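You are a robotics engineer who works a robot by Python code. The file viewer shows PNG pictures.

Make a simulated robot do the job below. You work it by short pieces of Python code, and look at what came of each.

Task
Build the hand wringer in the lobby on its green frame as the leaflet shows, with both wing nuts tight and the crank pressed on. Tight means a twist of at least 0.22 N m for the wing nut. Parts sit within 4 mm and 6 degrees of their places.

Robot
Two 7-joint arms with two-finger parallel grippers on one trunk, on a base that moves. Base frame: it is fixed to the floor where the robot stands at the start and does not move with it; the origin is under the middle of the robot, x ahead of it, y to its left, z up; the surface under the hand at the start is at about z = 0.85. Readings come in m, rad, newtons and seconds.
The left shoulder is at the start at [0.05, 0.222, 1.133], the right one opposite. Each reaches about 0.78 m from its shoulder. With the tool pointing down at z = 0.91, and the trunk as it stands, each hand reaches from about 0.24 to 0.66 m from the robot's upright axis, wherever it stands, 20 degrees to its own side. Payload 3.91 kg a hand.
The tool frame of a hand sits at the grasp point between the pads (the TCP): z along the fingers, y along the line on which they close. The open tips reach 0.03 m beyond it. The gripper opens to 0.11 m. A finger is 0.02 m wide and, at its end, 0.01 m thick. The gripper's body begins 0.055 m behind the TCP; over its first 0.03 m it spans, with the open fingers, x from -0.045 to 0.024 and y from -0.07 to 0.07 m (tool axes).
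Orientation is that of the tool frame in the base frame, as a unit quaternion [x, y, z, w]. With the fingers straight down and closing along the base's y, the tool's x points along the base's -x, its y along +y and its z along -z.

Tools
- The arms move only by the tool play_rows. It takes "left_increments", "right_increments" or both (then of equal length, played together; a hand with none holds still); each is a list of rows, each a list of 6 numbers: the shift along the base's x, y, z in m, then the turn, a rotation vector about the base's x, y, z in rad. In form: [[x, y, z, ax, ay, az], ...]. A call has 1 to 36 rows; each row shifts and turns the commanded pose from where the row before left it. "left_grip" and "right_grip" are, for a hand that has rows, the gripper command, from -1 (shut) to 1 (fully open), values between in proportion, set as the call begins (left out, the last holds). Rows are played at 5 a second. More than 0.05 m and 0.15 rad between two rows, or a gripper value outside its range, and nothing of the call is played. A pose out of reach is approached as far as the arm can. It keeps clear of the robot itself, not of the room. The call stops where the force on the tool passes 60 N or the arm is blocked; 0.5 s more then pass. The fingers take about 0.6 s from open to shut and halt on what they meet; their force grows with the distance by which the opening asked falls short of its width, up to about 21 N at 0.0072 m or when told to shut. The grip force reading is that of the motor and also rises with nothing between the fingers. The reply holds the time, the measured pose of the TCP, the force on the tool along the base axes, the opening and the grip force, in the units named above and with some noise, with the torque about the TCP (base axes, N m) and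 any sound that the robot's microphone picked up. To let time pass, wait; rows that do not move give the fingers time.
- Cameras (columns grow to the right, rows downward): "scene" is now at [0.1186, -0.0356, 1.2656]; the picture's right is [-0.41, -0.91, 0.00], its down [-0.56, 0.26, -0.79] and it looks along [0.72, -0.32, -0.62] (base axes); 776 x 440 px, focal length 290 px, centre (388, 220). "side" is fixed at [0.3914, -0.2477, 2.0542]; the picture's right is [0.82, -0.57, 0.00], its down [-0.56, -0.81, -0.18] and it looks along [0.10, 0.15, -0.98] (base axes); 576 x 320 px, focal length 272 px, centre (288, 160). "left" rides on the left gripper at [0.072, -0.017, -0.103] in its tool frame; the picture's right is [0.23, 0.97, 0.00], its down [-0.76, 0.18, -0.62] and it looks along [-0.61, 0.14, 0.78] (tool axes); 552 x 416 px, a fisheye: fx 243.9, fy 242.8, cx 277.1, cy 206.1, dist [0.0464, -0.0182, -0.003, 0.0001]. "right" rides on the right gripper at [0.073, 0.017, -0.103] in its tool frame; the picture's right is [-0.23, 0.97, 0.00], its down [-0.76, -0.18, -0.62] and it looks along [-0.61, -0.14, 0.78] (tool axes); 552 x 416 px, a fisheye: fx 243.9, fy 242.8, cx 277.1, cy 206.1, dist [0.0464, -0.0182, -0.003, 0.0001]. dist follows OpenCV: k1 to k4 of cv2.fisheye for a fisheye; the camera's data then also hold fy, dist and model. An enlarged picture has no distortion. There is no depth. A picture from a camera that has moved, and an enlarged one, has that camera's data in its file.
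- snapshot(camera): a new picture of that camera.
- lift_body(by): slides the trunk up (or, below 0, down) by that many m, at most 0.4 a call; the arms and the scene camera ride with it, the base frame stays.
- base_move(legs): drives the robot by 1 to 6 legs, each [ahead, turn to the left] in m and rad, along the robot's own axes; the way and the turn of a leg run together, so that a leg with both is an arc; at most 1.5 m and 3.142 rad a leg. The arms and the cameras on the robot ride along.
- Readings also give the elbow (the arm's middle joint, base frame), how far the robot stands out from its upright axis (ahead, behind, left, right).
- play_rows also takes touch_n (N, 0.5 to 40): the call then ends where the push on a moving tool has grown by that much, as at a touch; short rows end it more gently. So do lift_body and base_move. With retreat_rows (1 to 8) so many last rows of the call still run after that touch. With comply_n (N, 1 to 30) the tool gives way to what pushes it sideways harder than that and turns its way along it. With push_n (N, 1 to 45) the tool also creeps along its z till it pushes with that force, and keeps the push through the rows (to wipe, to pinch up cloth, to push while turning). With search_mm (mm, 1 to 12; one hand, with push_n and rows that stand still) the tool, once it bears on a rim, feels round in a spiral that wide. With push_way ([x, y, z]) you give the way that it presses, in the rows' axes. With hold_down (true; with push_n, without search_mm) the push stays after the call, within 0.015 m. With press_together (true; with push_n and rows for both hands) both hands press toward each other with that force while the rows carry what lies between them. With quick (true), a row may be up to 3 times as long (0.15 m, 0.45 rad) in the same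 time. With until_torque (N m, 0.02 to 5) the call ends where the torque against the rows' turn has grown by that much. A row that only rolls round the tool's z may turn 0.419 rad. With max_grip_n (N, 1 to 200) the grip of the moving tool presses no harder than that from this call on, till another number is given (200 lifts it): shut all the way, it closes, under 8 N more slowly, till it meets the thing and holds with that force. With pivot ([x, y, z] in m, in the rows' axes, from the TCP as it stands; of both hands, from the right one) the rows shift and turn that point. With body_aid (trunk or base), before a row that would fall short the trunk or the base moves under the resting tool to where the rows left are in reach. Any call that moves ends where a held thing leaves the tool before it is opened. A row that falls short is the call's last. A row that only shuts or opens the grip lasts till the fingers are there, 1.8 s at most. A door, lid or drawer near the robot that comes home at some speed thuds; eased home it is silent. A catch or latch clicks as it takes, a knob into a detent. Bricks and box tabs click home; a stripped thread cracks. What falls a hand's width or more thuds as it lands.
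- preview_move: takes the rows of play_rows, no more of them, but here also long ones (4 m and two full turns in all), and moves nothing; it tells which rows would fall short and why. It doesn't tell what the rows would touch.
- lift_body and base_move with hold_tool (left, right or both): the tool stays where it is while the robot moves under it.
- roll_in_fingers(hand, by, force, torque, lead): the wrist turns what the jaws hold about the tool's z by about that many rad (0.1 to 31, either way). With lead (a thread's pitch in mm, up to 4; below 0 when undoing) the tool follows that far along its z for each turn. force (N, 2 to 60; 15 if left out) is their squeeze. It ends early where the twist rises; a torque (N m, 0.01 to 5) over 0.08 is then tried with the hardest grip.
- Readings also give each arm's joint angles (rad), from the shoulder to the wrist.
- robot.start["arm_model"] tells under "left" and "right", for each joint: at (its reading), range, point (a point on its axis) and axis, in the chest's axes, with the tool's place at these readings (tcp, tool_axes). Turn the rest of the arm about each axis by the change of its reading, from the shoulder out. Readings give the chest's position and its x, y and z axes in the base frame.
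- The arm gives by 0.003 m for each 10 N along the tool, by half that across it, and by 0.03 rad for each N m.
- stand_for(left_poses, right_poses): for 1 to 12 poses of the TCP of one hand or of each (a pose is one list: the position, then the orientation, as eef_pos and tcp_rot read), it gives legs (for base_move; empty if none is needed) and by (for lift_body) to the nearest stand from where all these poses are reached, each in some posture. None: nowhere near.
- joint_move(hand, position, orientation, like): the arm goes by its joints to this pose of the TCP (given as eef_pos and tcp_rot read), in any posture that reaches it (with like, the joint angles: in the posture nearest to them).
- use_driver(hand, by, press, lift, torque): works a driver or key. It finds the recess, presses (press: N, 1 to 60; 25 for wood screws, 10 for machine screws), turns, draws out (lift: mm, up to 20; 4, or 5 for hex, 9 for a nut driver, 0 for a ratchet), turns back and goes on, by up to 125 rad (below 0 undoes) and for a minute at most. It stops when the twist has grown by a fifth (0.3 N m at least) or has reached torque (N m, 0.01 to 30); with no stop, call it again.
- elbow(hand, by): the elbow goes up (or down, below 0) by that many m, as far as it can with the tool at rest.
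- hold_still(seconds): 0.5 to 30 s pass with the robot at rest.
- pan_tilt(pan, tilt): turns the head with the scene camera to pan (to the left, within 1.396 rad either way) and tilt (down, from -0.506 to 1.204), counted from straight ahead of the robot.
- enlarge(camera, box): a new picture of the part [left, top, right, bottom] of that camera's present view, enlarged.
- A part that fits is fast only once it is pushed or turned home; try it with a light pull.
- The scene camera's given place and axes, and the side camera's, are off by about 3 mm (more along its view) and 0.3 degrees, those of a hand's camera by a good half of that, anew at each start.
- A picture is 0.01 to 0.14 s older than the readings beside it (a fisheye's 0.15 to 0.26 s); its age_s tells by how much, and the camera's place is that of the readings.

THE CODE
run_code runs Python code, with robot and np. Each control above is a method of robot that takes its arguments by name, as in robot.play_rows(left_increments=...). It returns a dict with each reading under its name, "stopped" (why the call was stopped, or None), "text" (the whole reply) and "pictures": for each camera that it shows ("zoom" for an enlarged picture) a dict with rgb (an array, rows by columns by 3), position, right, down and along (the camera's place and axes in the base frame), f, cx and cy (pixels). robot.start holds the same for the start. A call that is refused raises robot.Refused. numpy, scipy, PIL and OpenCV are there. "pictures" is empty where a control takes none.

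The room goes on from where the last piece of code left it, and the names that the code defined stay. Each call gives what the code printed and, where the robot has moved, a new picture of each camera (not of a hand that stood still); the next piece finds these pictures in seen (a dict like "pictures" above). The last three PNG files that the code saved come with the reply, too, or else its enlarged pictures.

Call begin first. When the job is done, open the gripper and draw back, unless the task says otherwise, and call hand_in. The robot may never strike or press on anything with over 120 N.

Request:
begin()

```text
The code runs in /workdir/runs/start0.
t: 0.0
left_eef_pos: [0.4009, 0.0438, 1.2541]
left_tcp_rot: [0.0, 1.0, -0.001, 0.0]
left_wrist_force: [-0.5, -1.3, 0.0]
left_wrist_torque: [0.0, -0.01, -0.02]
left_gripper_width: 0.11
left_gripper_force: 0.1
left_joint angles: [2.218, 0.234, -1.443, 1.225, -1.023, 2.011, -1.983]
left_elbow: [0.2839, 0.2718, 1.3125]
right_eef_pos: [0.3481, -0.3114, 1.2543]
right_tcp_rot: [0.0, 1.0, 0.0, 0.0]
right_wrist_force: [0.2, 0.6, 0.3]
right_wrist_torque: [0.0, 0.03, 0.01]
right_gripper_width: 0.1101
right_gripper_force: 0.2
right_joint angles: [-0.19, 2.33, 0.712, 1.588, -0.771, 1.887, -2.634]
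right_elbow: [0.1048, -0.4317, 1.3405]
trunk travel left (down, up): [-0.375, 0.107]
robot x, y, heading: [-0.0021, -0.001, 0.001]
stands out: [0.446, 0.293, 0.338, 0.503]
chest position: [-0.0002, 0.0003, 1.1329]
chest axes: [[1.0, 0.0, 0.0], [0.0, 1.0, 0.0], [0.0, 0.0, 1.0]]
head pan, tilt: [-0.426, 0.667]
at 0 s; pictures: scene, right, left, side
```

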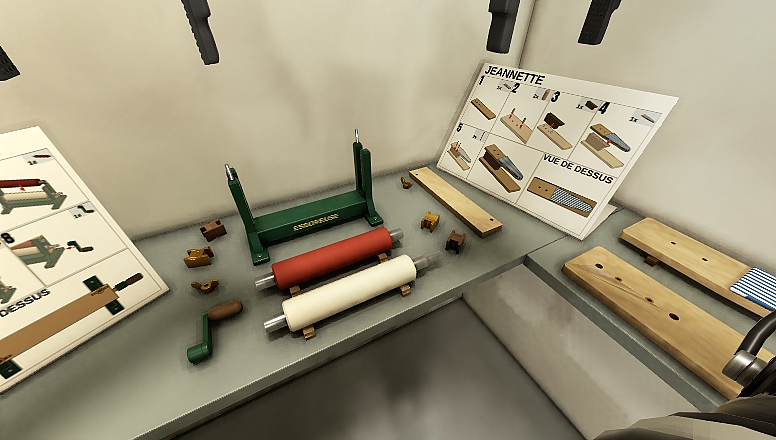

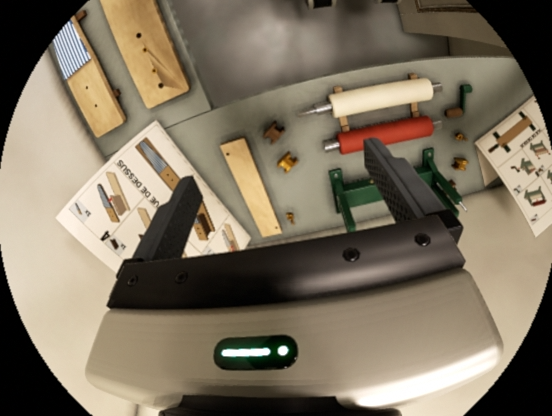

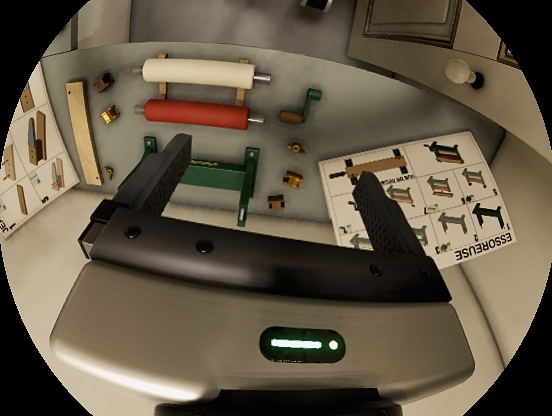

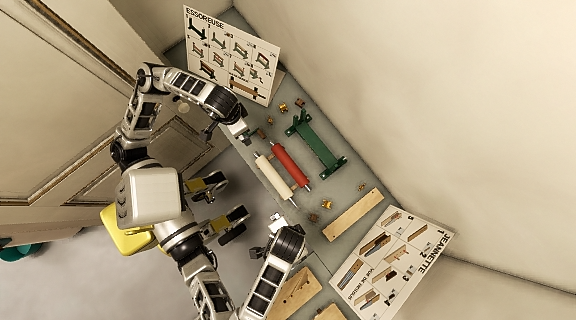

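```python
print(robot.start.keys())
print(robot.start['arm_model'])
r=robot.pan_tilt(pan=0.45,tilt=0.55)
print(r['text'])
```

```text
dict_keys(['stopped', 'text', 't', 'left_eef_pos', 'left_tcp_rot', 'left_wrist_force', 'left_wrist_torque', 'left_gripper_width', 'left_gripper_force', 'left_joint angles', 'left_elbow', 'right_eef_pos', 'right_tcp_rot', 'right_wrist_force', 'right_wrist_torque', 'right_gripper_width', 'right_gripper_force', 'right_joint angles', 'right_elbow', 'trunk travel left (down, up)', 'robot x, y, heading', 'stands out', 'chest position', 'chest axes', 'head pan, tilt', 'pictures', 'arm_model'])
{'left': {'at': [2.21901, 0.2337, -1.44251, 1.22505, -1.02329, 2.00992, -1.98252], 'range': [[-1.15192, 2.96706], [-0.40143, 2.56563], [-2.56563, 2.56563], [0.03491, 2.51327], [-2.86234, 2.86234], [-2.00713, 2.00713], [-3.00197, 3.00197]], 'point': [[0.05, 0.1578, 0.0], [0.05, 0.2222, 0.0], [0.1192, 0.2429, 0.0524], [0.2829, 0.2718, 0.1796], [0.3302, 0.2063, 0.2282], [0.4012, 0.0439, 0.3115], [0.4012, 0.0439, 0.2565]], 'axis': [[0.0, -1.0, 0.0], [-0.6037, 0.0, 0.7972], [-0.7756, -0.2315, -0.5873], [0.6223, -0.1244, -0.7728], [-0.3624, 0.8293, -0.4253], [0.9164, 0.4003, -0.0002], [0.0001, 0.0002, 1.0]], 'slides': [False, False, False, False, False, False, False], 'tcp': [0.4012, 0.0439, 0.1215], 'tool_axes': [[-1.0, -0.0002, 0.0001], [-0.0002, 1.0, -0.0002], [-0.0001, -0.0002, -1.0]]}, 'right': {'at': [-0.18972, 2.32984, 0.71157, 1.5879, -0.77178, 1.88688, -2.6344], 'range': [[-1.15192, 2.96706], [-0.40143, 2.56563], [-2.56563, 2.56563], [0.03491, 2.51327], [-2.86234, 2.86234], [-2.00713, 2.00713], [-3.00197, 3.00197]], 'point': [[0.05, -0.1578, 0.0], [0.05, -0.2222, 0.0], [0.0616, -0.287, 0.0603], [0.1053, -0.4292, 0.2076], [0.1847, -0.401, 0.2499], [0.3475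, -0.3106, 0.3107], [0.3475, -0.3106, 0.2557]], 'axis': [[0.0, -1.0, 0.0], [-0.982, 0.0, 0.1886], [0.1298, -0.7255, 0.6759], [-0.5376, 0.5212, 0.6628], [0.8308, 0.4617, 0.3108], [-0.4857, 0.8741, -0.0001], [0.0001, 0.0, -1.0]], 'slides': [False, False, False, False, False, False, False], 'tcp': [0.3475, -0.3106, 0.1207], 'tool_axes': [[-1.0, 0.0, -0.0001], [0.0, 1.0, 0.0], [0.0001, 0.0, -1.0]]}}
t: 1.6
left_eef_pos: [0.4008, 0.0437, 1.2541]
left_tcp_rot: [0.0, 1.0, -0.001, 0.0]
left_wrist_force: [0.1, -0.2, 0.3]
left_wrist_torque: [0.01, 0.03, 0.0]
left_gripper_width: 0.11
left_gripper_force: 0.0
left_joint angles: [2.218, 0.234, -1.443, 1.225, -1.023, 2.011, -1.983]
left_elbow: [0.2839, 0.2718, 1.3125]
right_eef_pos: [0.3481, -0.3114, 1.2543]
right_tcp_rot: [0.0, 1.0, 0.0, 0.0]
right_wrist_force: [0.2, 0.3, -0.3]
right_wrist_torque: [0.0, 0.0, 0.01]
right_gripper_width: 0.1101
right_gripper_force: 0.1
right_joint angles: [-0.19, 2.33, 0.712, 1.588, -0.771, 1.887, -2.634]
right_elbow: [0.1048, -0.4317, 1.3405]
trunk travel left (down, up): [-0.375, 0.107]
robot x, y, heading: [-0.0021, -0.001, 0.001]
stands out: [0.446, 0.293, 0.338, 0.503]
chest position: [-0.0002, 0.0003, 1.1329]
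chest axes: [[1.0, 0.0, 0.0], [0.0, 1.0, 0.0], [0.0, 0.0, 1.0]]
head pan, tilt: [0.452, 0.552]
at 2 s; pictures: scene, side
```

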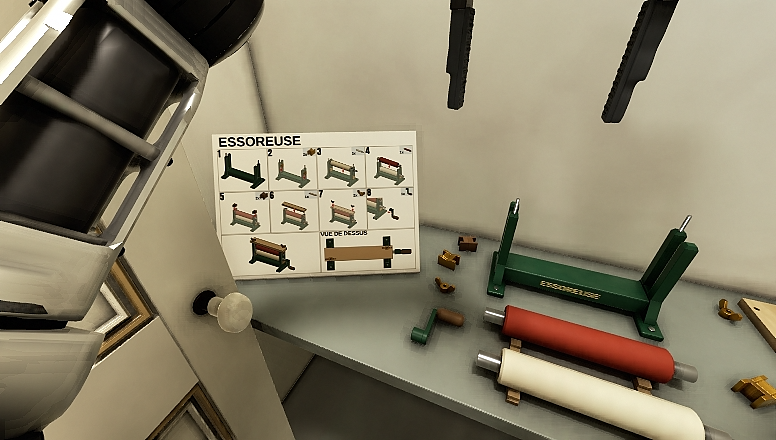

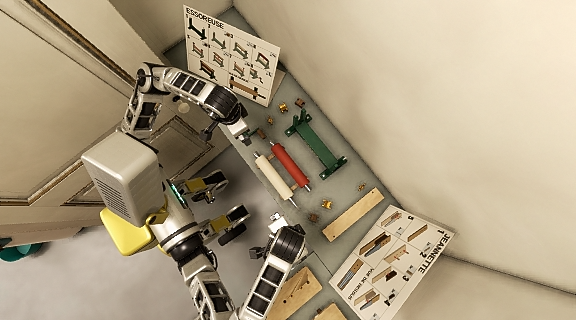

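```python
from PIL import Image
import cv2, os
def save(img,name,scale=1):
    im=Image.fromarray(np.asarray(img).astype(np.uint8))
    if scale!=1: im=im.resize((int(im.width*scale),int(im.height*scale)),Image.LANCZOS)
    im.save(name)
def zoom(cam,box,name=None):
    r=robot.enlarge(camera=cam,box=list(box))
    p=r['pictures']['zoom']
    if name: save(p['rgb'],name)
    return p
p=zoom('scene',[210,125,425,280],'a.png')
print(p['rgb'].shape,{k:v for k,v in p.items() if k!='rgb'})
p=zoom('scene',[215,143,320,235],'b.png')
p=zoom('scene',[315,143,420,235],'c.png')
```

```text
(440, 776, 3) {'position': array([0.1208, 0.0392, 1.2757]), 'right': array([ 0.4364, -0.8998,  0.    ]), 'down': array([-0.471 , -0.2284, -0.852 ]), 'along': array([ 0.7666,  0.3718, -0.5235]), 'f': 822.4, 'cx': 588.1, 'cy': 269.7, 'age_s': 0.021}
at 2 s; pictures: a.png, b.png, c.png
```

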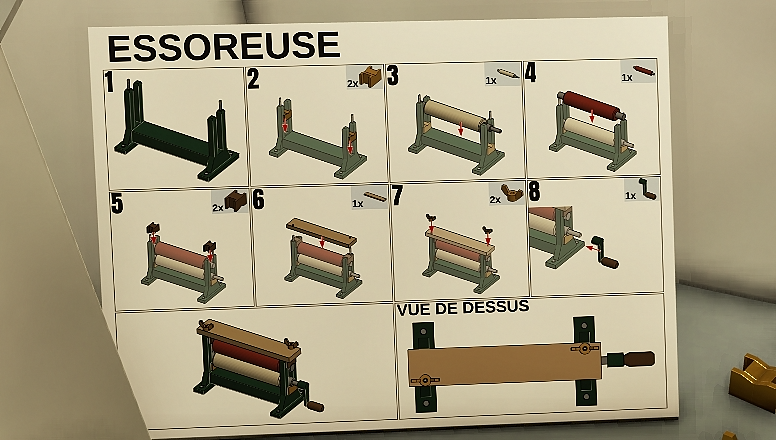

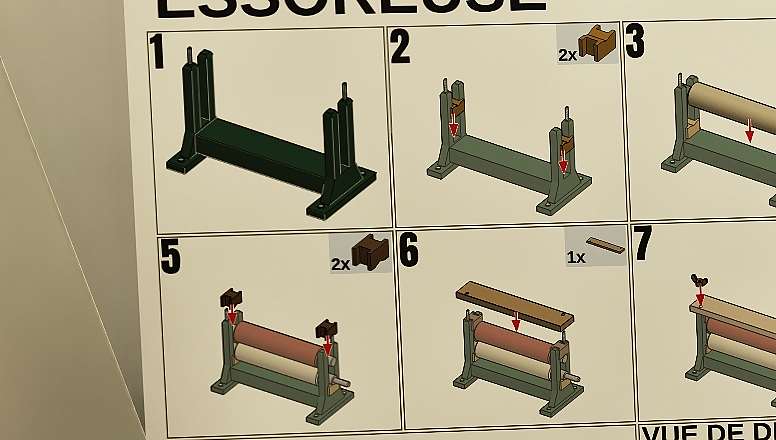

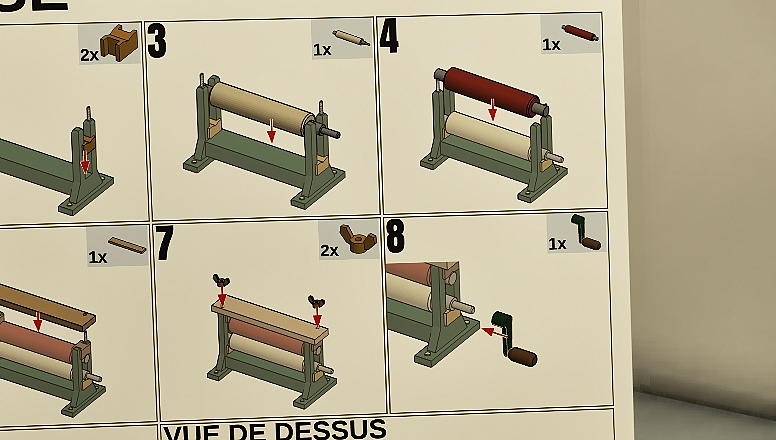

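```python
p=zoom('scene',[265,143,322,190],'a.png')
p=zoom('scene',[215,186,275,234],'b.png')
p=zoom('scene',[235,225,425,280],'c.png')
```

```text
at 2 s; pictures: a.png, b.png, c.png
```

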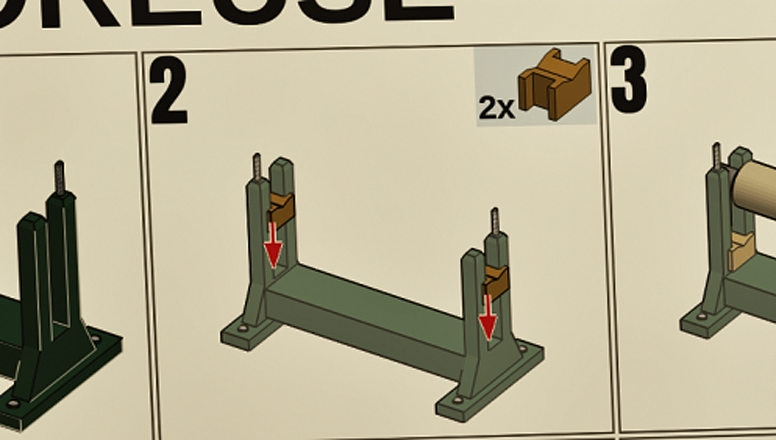

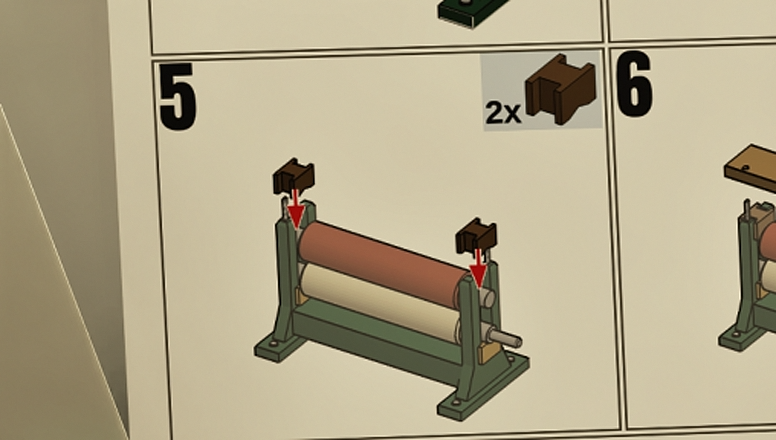

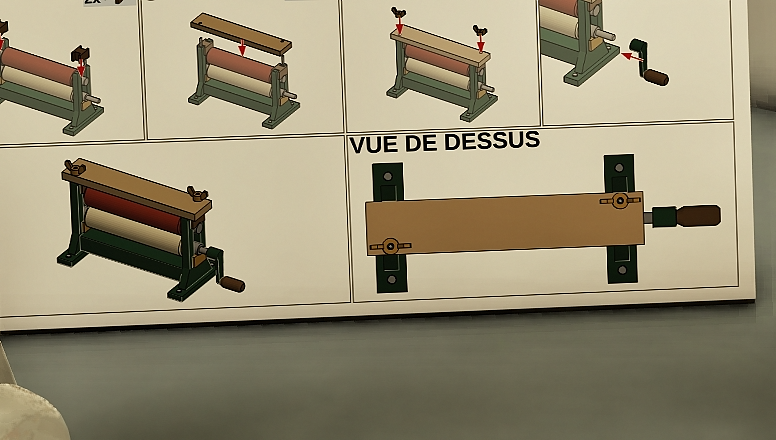

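```python
p=zoom('scene',[360,183,422,232],'a.png')
p=zoom('scene',[240,228,310,278],'b.png')
p=zoom('scene',[315,228,422,278],'c.png')
```

```text
at 2 s; pictures: a.png, b.png, c.png
```

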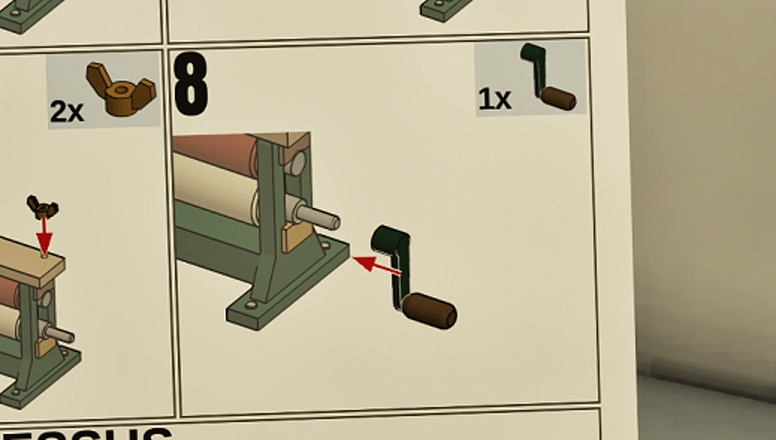

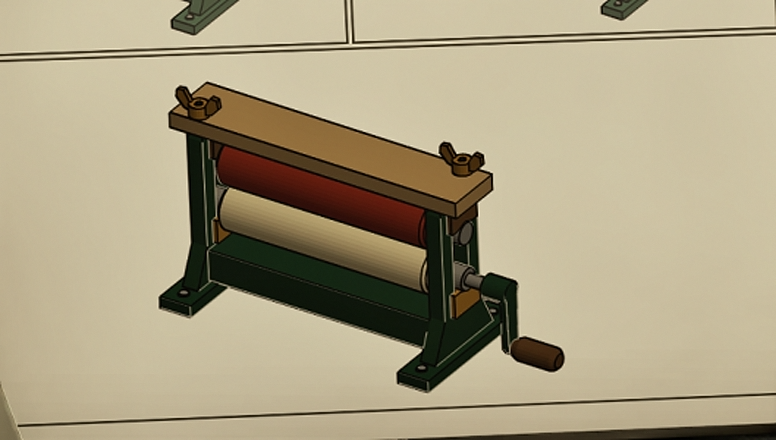

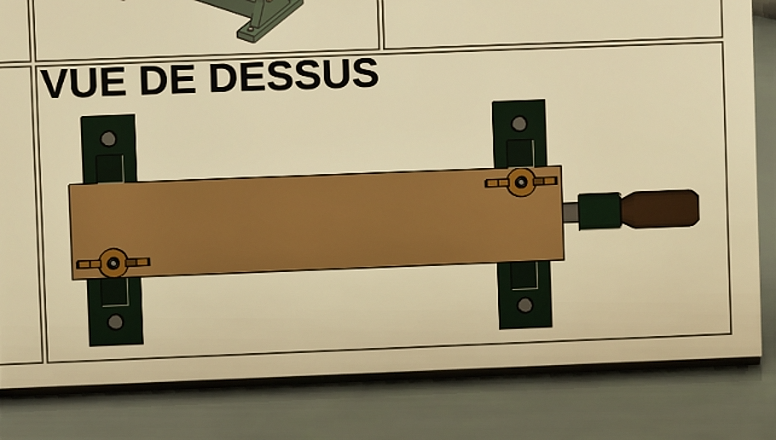

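```python
r=robot.pan_tilt(pan=-0.15,tilt=0.85)
S0=r['pictures']['scene']
print({k:v for k,v in S0.items() if k!='rgb'})
save(S0['rgb'],'a.png',2)
```

```text
Traceback (most recent call last):
  File "code5", line 2, in <module>
    S0=r['pictures']['scene']
       ~~~~~~~~~~~~~^^^^^^^^^
KeyError: 'scene'
at 3 s; pictures: scene, side
```

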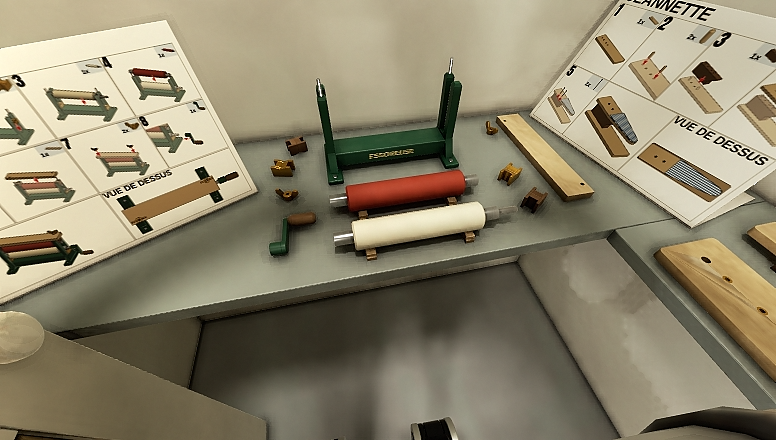

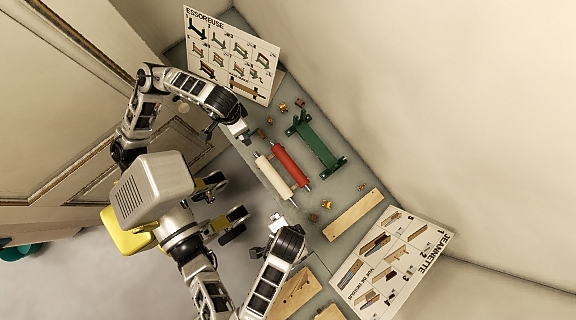

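```python
S0=seen['scene']
print({k:v for k,v in S0.items() if k!='rgb'})
Z1=zoom('scene',[245,120,365,275],'a.png')
Z2=zoom('scene',[450,100,610,240],'b.png')
Z3=zoom('scene',[300,45,490,200],'c.png')
for Z in (Z1,Z2,Z3): print(Z['rgb'].shape,{k:v for k,v in Z.items() if k!='rgb'})
```

```text
{'position': array([ 0.1173, -0.0116,  1.2503]), 'right': array([-0.1485, -0.9889,  0.    ]), 'down': array([-0.7437,  0.1117, -0.6591]), 'along': array([ 0.6518, -0.0979, -0.752 ]), 'f': 289.7, 'cx': 388.0, 'cy': 220.0, 'age_s': 0.024}
(440, 776, 3) {'position': array([ 0.1173, -0.0116,  1.2503]), 'right': array([-0.1485, -0.9889,  0.    ]), 'down': array([-0.7437,  0.1117, -0.6591]), 'along': array([ 0.6518, -0.0979, -0.752 ]), 'f': 822.4, 'cx': 623.6, 'cy': 283.9, 'age_s': 0.024}
(440, 776, 3) {'position': array([ 0.1173, -0.0116,  1.2503]), 'right': array([-0.1485, -0.9889,  0.    ]), 'down': array([-0.7437,  0.1117, -0.6591]), 'along': array([ 0.6518, -0.0979, -0.752 ]), 'f': 910.6, 'cx': -58.3, 'cy': 377.1, 'age_s': 0.024}
(440, 776, 3) {'position': array([ 0.1173, -0.0116,  1.2503]), 'right': array([-0.1485, -0.9889,  0.    ]), 'down': array([-0.7437,  0.1117, -0.6591]), 'along': array([ 0.6518, -0.0979, -0.752 ]), 'f': 822.4, 'cx': 368.1, 'cy': 496.8, 'age_s': 0.024}
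at 3 s; pictures: a.png, b.png, c.png
```

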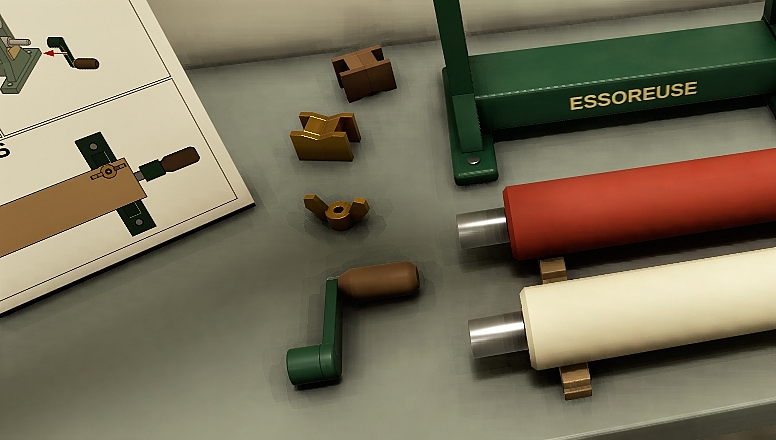

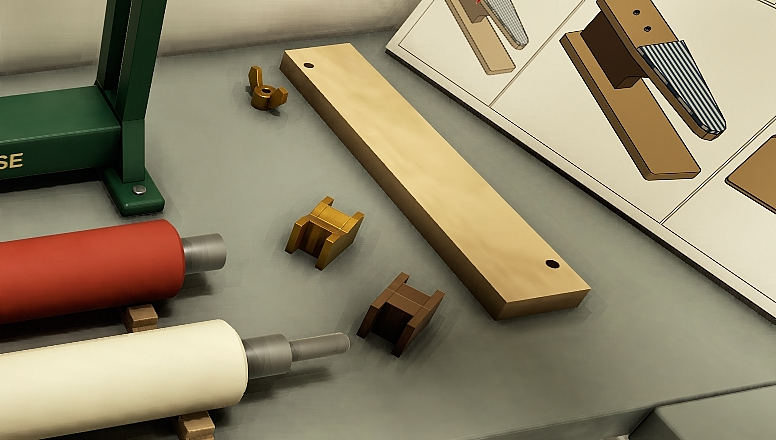

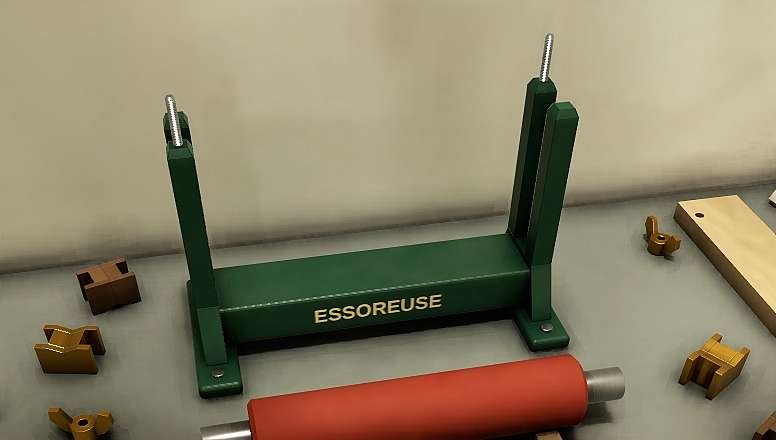

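```python
from scipy.spatial.transform import Rotation as R
def ray(p,u,v):
    if 'dist' in p and p.get('dist') is not None and len(p['dist'])>0:
        K=np.array([[p['f'],0,p['cx']],[0,p.get('fy',p['f']),p['cy']],[0,0,1.]])
        q=cv2.fisheye.undistortPoints(np.array([[[u,v]]],float),K,np.array(p['dist'],float))[0,0]
        x,y=q
    else:
        x=(u-p['cx'])/p['f']; y=(v-p['cy'])/p.get('fy',p['f'])
    d=x*np.array(p['right'])+y*np.array(p['down'])+np.array(p['along'])
    return np.array(p['position'],float),d/np.linalg.norm(d)
def hit(p,u,v,z):
    o,d=ray(p,u,v); return o+d*(z-o[2])/d[2]
def hitax(p,u,v,ax,val):
    o,d=ray(p,u,v); return o+d*(val-o[ax])/d[ax]
def tri(*obs):
    A=np.zeros((3,3));b=np.zeros(3);rs=[]
    for p,u,v in obs:
        o,d=ray(p,u,v);M=np.eye(3)-np.outer(d,d);A+=M;b+=M@o;rs.append((o,M))
    X=np.linalg.solve(A,b)
    return X,[round(float(np.linalg.norm(M@(X-o))),4) for o,M in rs]
def proj(p,X):
    X=np.atleast_2d(np.array(X,float))-np.array(p['position'])
    c=np.stack([X@np.array(p['right']),X@np.array(p['down']),X@np.array(p['along'])],1)
    if p.get('dist') is not None and len(p['dist'])>0:
        r=np.hypot(c[:,0],c[:,1]);th=np.arctan2(r,c[:,2]);k=p['dist']
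        td=th*(1+k[0]*th**2+k[1]*th**4+k[2]*th**6+k[3]*th**8)
        s=td/np.maximum(r,1e-9)
        return np.stack([p['f']*c[:,0]*s+p['cx'],p.get('fy',p['f'])*c[:,1]*s+p['cy']],1)
    return np.stack([p['f']*c[:,0]/c[:,2]+p['cx'],p.get('fy',p['f'])*c[:,1]/c[:,2]+p['cy']],1)
np.set_printoptions(precision=4,suppress=True,linewidth=150)
T1=zoom('side',[240,85,400,255],'a.png')
T2=zoom('side',[245,90,335,160],'b.png')
T3=zoom('side',[290,150,390,245],'c.png')
for Z in (T1,T2,T3): print(Z['rgb'].shape,{k:v for k,v in Z.items() if k!='rgb'})
print({k:v for k,v in robot.start['pictures']['left'].items() if k!='rgb'})
```

```text
(320, 576, 3) {'position': array([ 0.3914, -0.2477,  2.0542]), 'right': array([ 0.8237, -0.567 ,  0.    ]), 'down': array([-0.558 , -0.8107, -0.1772]), 'along': array([ 0.1005,  0.146 , -0.9842]), 'f': 513.0, 'cx': 227.8, 'cy': 141.2, 'age_s': 0.051}
(320, 576, 3) {'position': array([ 0.3914, -0.2477,  2.0542]), 'right': array([ 0.8237, -0.567 ,  0.    ]), 'down': array([-0.558 , -0.8107, -0.1772]), 'along': array([ 0.1005,  0.146 , -0.9842]), 'f': 1245.8, 'cx': 278.9, 'cy': 320.0, 'age_s': 0.051}
(320, 576, 3) {'position': array([ 0.3914, -0.2477,  2.0542]), 'right': array([ 0.8237, -0.567 ,  0.    ]), 'down': array([-0.558 , -0.8107, -0.1772]), 'along': array([ 0.1005,  0.146 , -0.9842]), 'f': 917.9, 'cx': 112.8, 'cy': 33.7, 'age_s': 0.051}
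{'position': array([0.3284, 0.0276, 1.3575]), 'right': array([-0.2271,  0.9739, -0.0004]), 'down': array([0.7625, 0.1781, 0.6219]), 'along': array([ 0.6058,  0.1409, -0.7831]), 'f': 243.9, 'cx': 277.1, 'cy': 206.1, 'fy': 242.8, 'dist': array([ 0.0464, -0.0182, -0.003 ,  0.0001]), 'model': 'fisheye', 'age_s': 0.227}
at 3 s; pictures: a.png, b.png, c.png
```

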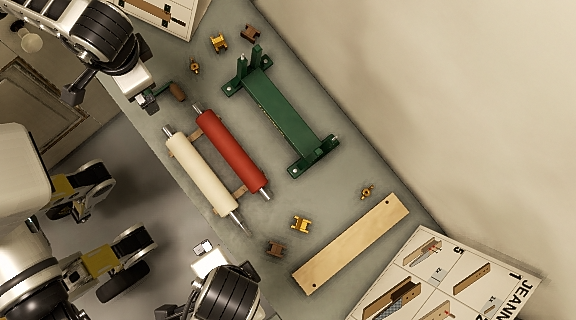

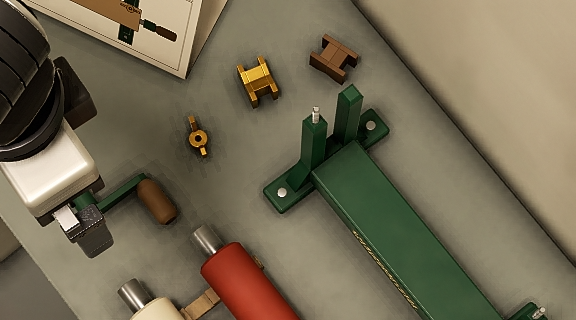

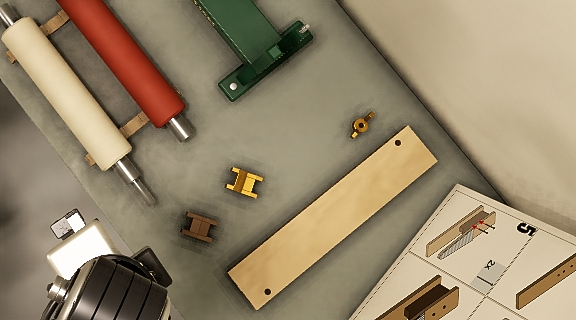

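```python
for n,o in dict(scrL=[(Z3,218,374),(T2,282,192)],scrR=[(Z3,546,327),(T3,233,86)],studL=[(Z3,169,96),(T2,316,108)],studR=[(Z3,549,35),(T3,307,26)],
  holeN=[(Z2,552,264),(T3,268,292)],holeF=[(Z2,308,65),(T3,398,143)],nutL=[(Z1,338,209),(T2,199,138)],nutR=[(Z2,265,91),(T3,362,125)],
  postLB=[(Z3,176,115),(T2,351,94)],brassL=[(Z1,326,125),(T2,258,78)],darkL=[(Z1,360,59),(T2,335,56)],brassR=[(Z2,328,216),(T3,245,182)],darkR=[(Z2,405,298),(T3,199,227)],
  wend=[(Z2,348,342),(T3,150,204)],wendL=[(Z1,470,337),(T2,126,284)],redL=[(Z1,458,231),(T2,200,229)],redR=[(Z2,224,251),(T3,186,137)]).items():
    print(n,*tri(*o))
```

```text
scrL [0.5883 0.0306 0.8617] [0.003, 0.003]
scrR [ 0.6014 -0.219   0.8657] [0.0021, 0.0021]
studL [0.6243 0.0328 1.043 ] [0.0025, 0.0025]
studR [ 0.6782 -0.215   1.044 ] [0.0011, 0.0011]
holeN [ 0.4856 -0.4525  0.8682] [0.001, 0.001]
holeF [ 0.7327 -0.3982  0.8685] [0.0012, 0.0012]
nutL [0.5522 0.1239 0.8608] [0.0029, 0.0029]
nutR [ 0.7099 -0.3543  0.8632] [0.0016, 0.0016]
postLB [0.6633 0.0338 1.015 ] [0.0025, 0.0025]
brassL [0.6343 0.1376 0.8712] [0.0043, 0.0043]
darkL [0.7098 0.1141 0.8756] [0.002, 0.002]
brassR [ 0.5406 -0.3259  0.8775] [0.001, 0.001]
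darkR [ 0.4605 -0.3378  0.8787] [0.0006, 0.0006]
wend [ 0.4248 -0.2807  0.8883] [0.0022, 0.0022]
wendL [0.4095 0.0348 0.884 ] [0.0031, 0.0031]
redL [0.4986 0.0405 0.8805] [0.0031, 0.0031]
redR [ 0.5095 -0.2397  0.8868] [0.0037, 0.0037]
at 3 s; pictures: none, as the robot has not moved
```

```python
for u,v in [(70,322),(300,286),(612,232),(700,330),(776,410)]:
    print('edge',hit(S0,u,v,0.85))
for u,v in [(240,142),(490,113)]:
    print('wall',hit(S0,u,v,0.85))
for u,v in [(256,191),(0,302),(530,113),(690,226)]:
    print('leaflet',hit(S0,u,v,0.85))
robot.pan_tilt(pan=1.0,tilt=0.8); A=robot.snapshot(camera='scene')['pictures']['scene']; save(A['rgb'],'a.png')
robot.pan_tilt(pan=-1.1,tilt=0.8); B=robot.snapshot(camera='scene')['pictures']['scene']; save(B['rgb'],'b.png')
robot.pan_tilt(pan=0,tilt=1.2); C=robot.snapshot(camera='scene')['pictures']['scene']; save(C['rgb'],'c.png')
```

```text
edge [0.3422 0.4061 0.85  ]
edge [0.3513 0.0895 0.85  ]
edge [ 0.3773 -0.4523  0.85  ]
edge [ 0.201  -0.4591  0.85  ]
edge [ 0.1055 -0.4676  0.85  ]
wall [0.7638 0.2512 0.85  ]
wall [ 0.8054 -0.3952  0.85  ]
leaflet [0.5806 0.1877 0.85  ]
leaflet [0.3903 0.525  0.85  ]
leaflet [ 0.7893 -0.5027  0.85  ]
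leaflet [ 0.3691 -0.6005  0.85  ]
at 9 s; pictures: scene, side, a.png, b.png, c.png
```

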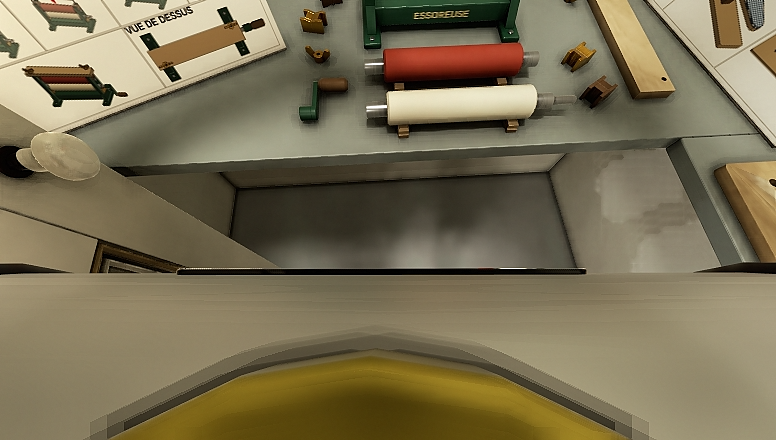

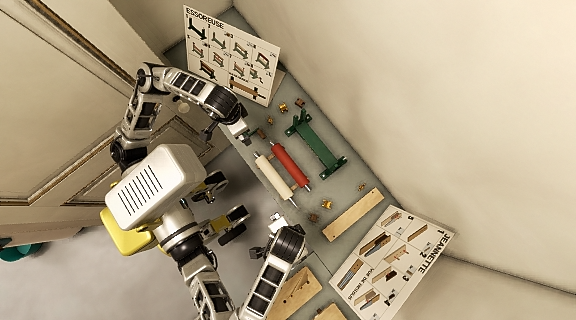

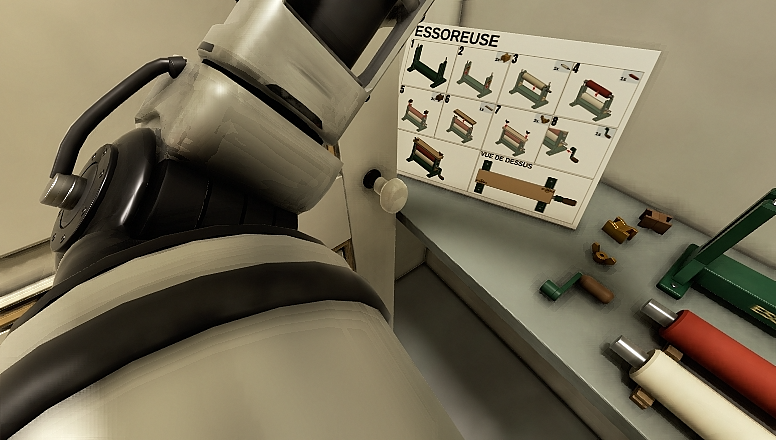

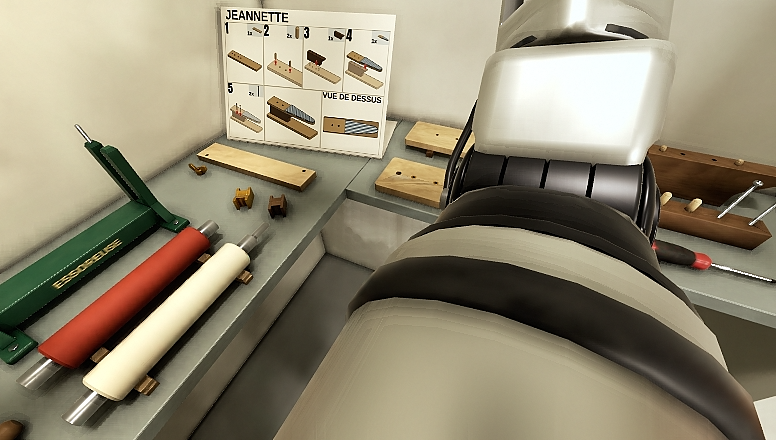

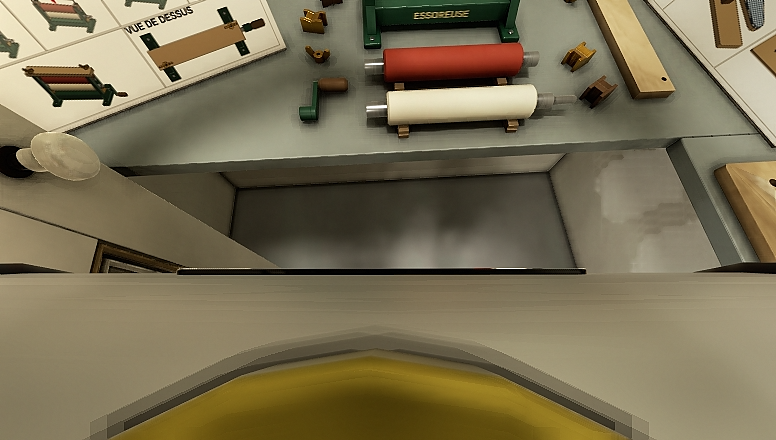

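```python
SD=seen['side']
print('knob',tri((A,393,194),(C,66,155),(SD,186,107)))
print('rose',tri((A,372,179),(C,12,162),(SD,180,100)))
for u,v in [(215,148),(130,205),(60,222),(0,241)]:
    print('door foot',hit(SD,u,v,0.0))
for u,v in [(110,10),(150,65)]:
    print('door edge',[hit(SD,u,v,z) for z in (1.2,1.5,1.8)])
print('wheels',hit(SD,226,180,0.08),hit(SD,248,210,0.08))
dn=[0,1,0,0]
print(robot.stand_for(left_poses=[[0.65,0.03,1.12]+dn,[0.55,0.12,0.88]+dn,[0.71,0.11,0.89]+dn,[0.42,0.12,0.89]+dn],right_poses=[[0.68,-0.215,1.12]+dn,[0.71,-0.354,0.88]+dn,[0.46,-0.34,0.89]+dn,[0.65,-0.09,1.12]+dn])['text'])
zoom('side',[0,0,288,260],'a.png');
```

```text
knob (array([0.2758, 0.3494, 0.9594]), [0.0021, 0.0003, 0.0023])
rose (array([0.2667, 0.3942, 0.9623]), [0.0039, 0.0044, 0.0083])
door foot [0.1903 0.4541 0.    ]
door foot [-0.5597  0.4432  0.    ]
door foot [-1.0435  0.6264  0.    ]
door foot [-1.4628  0.7513  0.    ]
door edge [array([0.2658, 0.6797, 1.2   ]), array([0.3099, 0.354 , 1.5   ]), array([0.354 , 0.0283, 1.8   ])]
door edge [array([0.2783, 0.4151, 1.2   ]), array([0.318 , 0.1823, 1.5   ]), array([ 0.3577, -0.0504,  1.8   ])]
wheels [0.1383 0.1789 0.08  ] [ 0.153  -0.0914  0.08  ]
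legs: [[0.0, -0.464], [0.1677, 0.0], [0.0, 0.464]]
by: 0.1
at 9 s; pictures: scene, side, a.png
```

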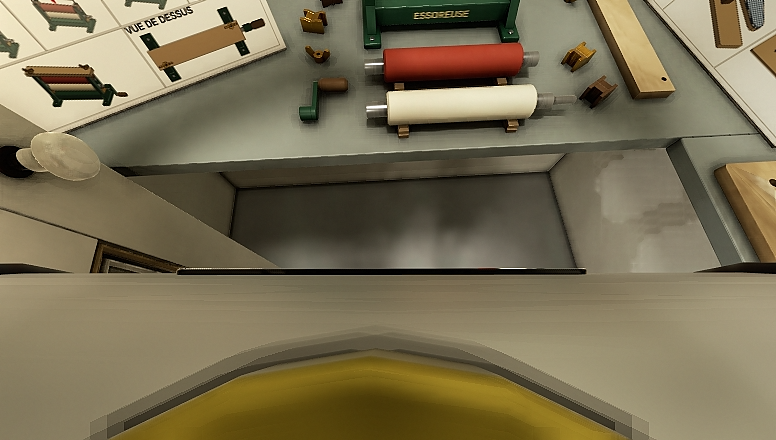

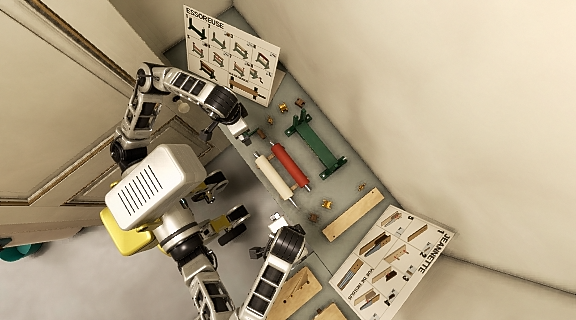

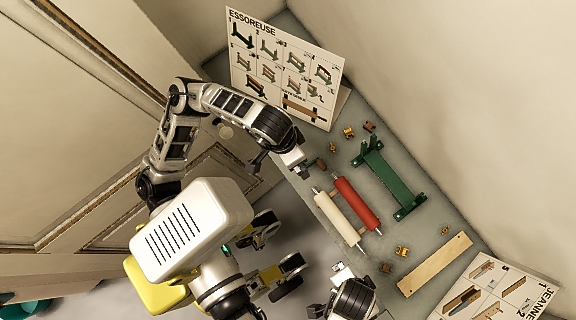

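```python
robot.pan_tilt(pan=0,tilt=0.8)
r=robot.base_move(legs=[[0.03,-0.38],[0.13,0],[0.0,0.38]])
print(r['text'])
```

```text
t: 14.2
left_eef_pos: [0.5491, -0.0111, 1.2541]
left_tcp_rot: [0.001, 1.0, 0.0, 0.0]
left_wrist_force: [-0.8, 0.5, -0.3]
left_wrist_torque: [0.0, 0.03, 0.01]
left_gripper_width: 0.11
left_gripper_force: 0.0
left_joint angles: [2.218, 0.234, -1.442, 1.225, -1.025, 2.011, -1.981]
left_elbow: [0.4327, 0.2202, 1.3105]
right_eef_pos: [0.492, -0.3652, 1.253]
right_tcp_rot: [0.002, 1.0, 0.0, -0.001]
right_wrist_force: [0.3, -0.7, -0.7]
right_wrist_torque: [0.02, -0.02, -0.01]
right_gripper_width: 0.1101
right_gripper_force: 0.0
right_joint angles: [-0.188, 2.328, 0.71, 1.59, -0.771, 1.887, -2.634]
right_elbow: [0.254, -0.4817, 1.3389]
trunk travel left (down, up): [-0.375, 0.107]
robot x, y, heading: [0.147, -0.0535, -0.006]
stands out: [0.446, 0.293, 0.338, 0.503]
chest position: [0.1467, -0.0532, 1.1317]
chest axes: [[1.0, -0.0033, 0.0], [0.0033, 1.0, 0.0001], [0.0, -0.0001, 1.0]]
head pan, tilt: [0.0, 0.799]
at 14 s; pictures: scene, right, left, side
```

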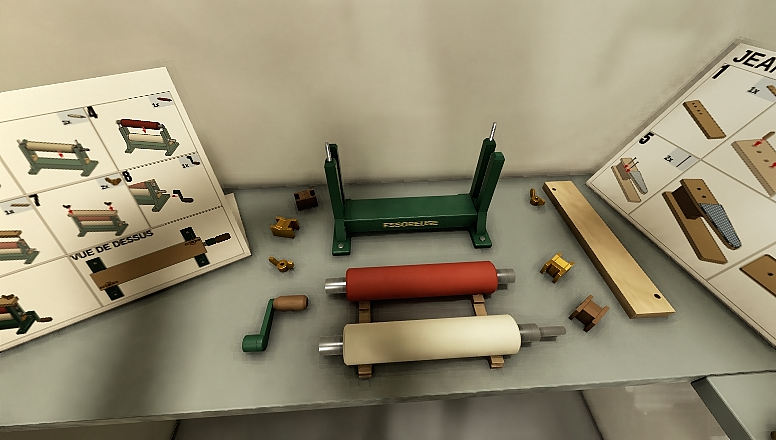

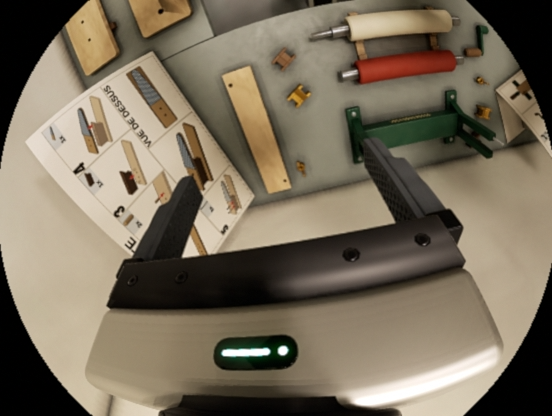

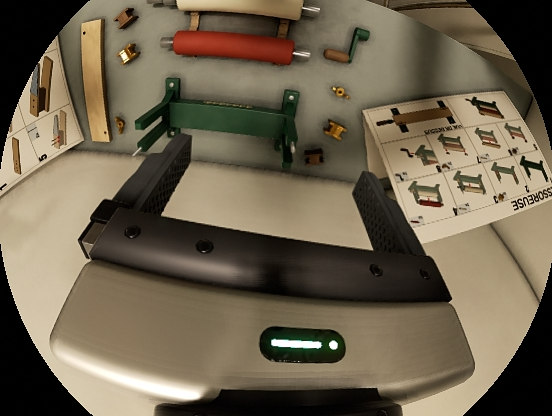

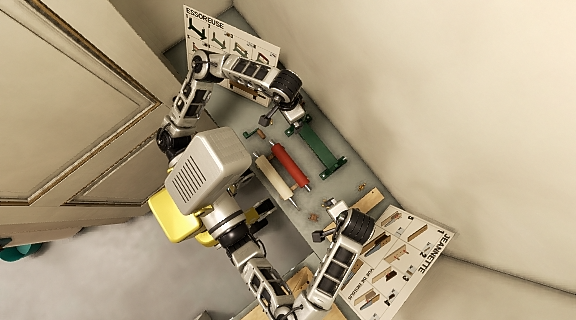

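```python
ST=dict(r)
def upd(r):
    for k,v in r.items():
        if k not in('pictures',): ST[k]=v
    return r
def pose(h): return np.array(ST[h+'_eef_pos'],float),R.from_quat(ST[h+'_tcp_rot'])
DOWN=R.from_quat([0,1,0,0])
def Rz(d): return R.from_euler('z',d,degrees=True)
def Ry(d): return R.from_euler('y',d,degrees=True)
def Rx(d): return R.from_euler('x',d,degrees=True)
def ori(yaw=0,pitch=0,spin=0):
    # pitch>0: fingers lean ahead (along heading yaw); spin about the tool's own z
    return Rz(yaw)*Ry(-pitch)*DOWN*Rz(spin)
def mkrows(p0,r0,p1,r1,step=0.025,astep=0.1,nmin=1):
    d=np.array(p1,float)-p0; w=(r1*r0.inv()).as_rotvec()
    n=max(nmin,int(np.ceil(np.linalg.norm(d)/step-1e-6)),int(np.ceil(np.linalg.norm(w)/astep-1e-6)))
    return [list(map(float,np.r_[d/n,w/n]))]*n
def brief(h,r=None):
    p,q=pose(h); m=q.as_matrix()
    print(h,'t',ST['t'],'p',p,'z',m[:,2].round(3),'y',m[:,1].round(3),'F',np.array(ST[h+'_wrist_force']),'T',np.array(ST[h+'_wrist_torque']),'w',ST[h+'_gripper_width'],'g',ST[h+'_gripper_force'],'elb',np.array(ST[h+'_elbow']).round(2),'STOP:',ST.get('stopped'))
    if r is not None:
        ex=[l for l in r['text'].split('\n') if l and not l.startswith(('t:','left_','right_','trunk travel','robot x','stands out','chest ','head pan'))]
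        if ex: print('   ',' | '.join(ex))
def play(h,rows,grip=None,quiet=False,**kw):
    a={h+'_increments':rows}
    if grip is not None: a[h+'_grip']=grip
    r=upd(robot.play_rows(**a,**kw))
    if not quiet: brief(h,r)
    return r
def go(h,p=None,q=None,step=0.025,astep=0.1,grip=None,settle=1,quiet=False,**kw):
    p0,r0=pose(h)
    p=p0 if p is None else p; q=r0 if q is None else q
    rows=mkrows(p0,r0,p,q,step,astep)+[[0]*6]*settle
    while rows:
        r=play(h,rows[:36],grip=grip,quiet=quiet,**kw); rows=rows[36:]
        if r['stopped']: break
    return r
def rel(h,d,step=0.025,settle=1,**kw):
    d=np.array(d,float);n=max(1,int(np.ceil(np.linalg.norm(d)/step-1e-6)))
    return play(h,[list(map(float,np.r_[d/n,0,0,0]))]*n+[[0]*6]*settle,**kw)
def pv(h,*poses):
    p0,r0=pose(h);rows=[]
    for p,q in poses:
        rows.append(list(map(float,np.r_[np.array(p)-p0,(q*r0.inv()).as_rotvec()])));p0,r0=np.array(p,float),q
    print(robot.preview_move(**{h+'_increments':rows})['text'])
def gw(w): return float(np.clip(w/0.055-1,-1,1))
def grip(h,w,n=4,**kw): return play(h,[[0]*6]*n,grip=gw(w),**kw)
def snap(cam,name=None,scale=1):
    p=robot.snapshot(camera=cam)['pictures'][cam]
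    if name: save(p['rgb'],name,scale)
    return p
def zat(cam,X,half,name=None):
    p=snap(cam); u,v=proj(p,X)[0]; H,W=p['rgb'].shape[:2]
    hx=half;hy=half*H/W
    u=np.clip(u,hx,W-hx);v=np.clip(v,hy,H-hy)
    return zoom(cam,[int(round(u-hx)),int(round(v-hy)),int(round(u+hx)),int(round(v+hy))],name)
Y1=zoom('scene',[235,175,365,290],'a.png')
Y2=zoom('scene',[500,235,630,345],'b.png')
Y3=zoom('scene',[310,115,520,265],'c.png')
```

```text
at 14 s; pictures: a.png, b.png, c.png
```

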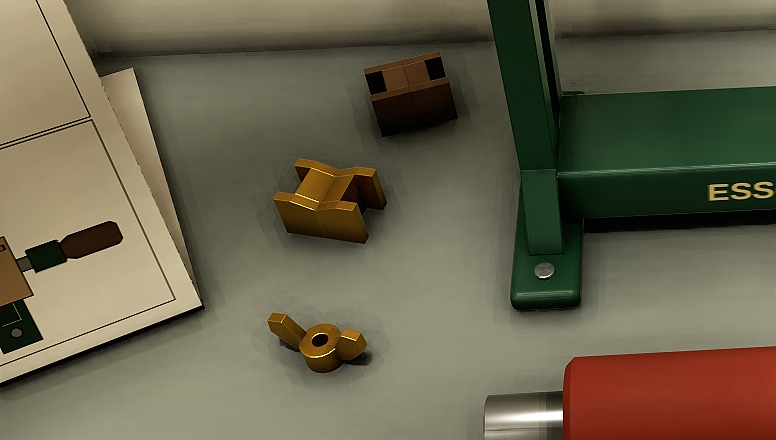

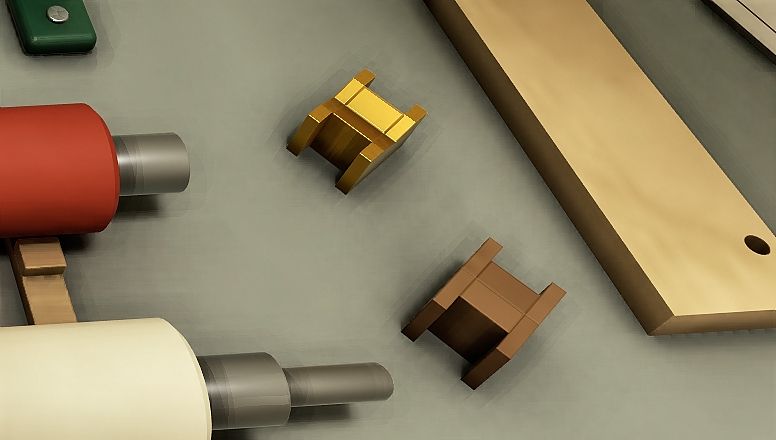

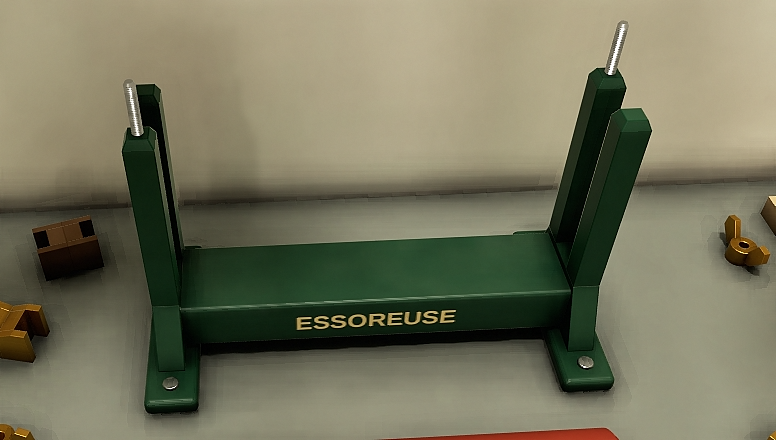

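```python
pv('right',([0.55,-0.33,1.03],ori(0)))
go('right',[0.55,-0.33,1.03],ori(0),settle=3)
bR=np.array([0.5406,-0.3259,0.87]); dR=np.array([0.4605,-0.3378,0.87])
RA=snap('right')
RA1=zat('right',bR,50,'a.png')
RA2=zat('right',[0.64,-0.22,0.93],130,'b.png')
H1=zat('scene',pose('right')[0]+[0,0,0.04],150,'c.png')
```

```text
every row is in reach
right t 16.9 p [ 0.5528 -0.3307  1.0297] z [-0.002  0.    -1.   ] y [ 0.004  1.    -0.   ] F [0.5 0.1 0.1] T [0.   0.   0.03] w 0.1101 g 0.1 elb [ 0.33 -0.49  1.3 ] STOP: None
    right joints allow a turn about the tool's z of: [5.585, -0.524]
at 17 s; pictures: scene, right, side, a.png, b.png, c.png
```

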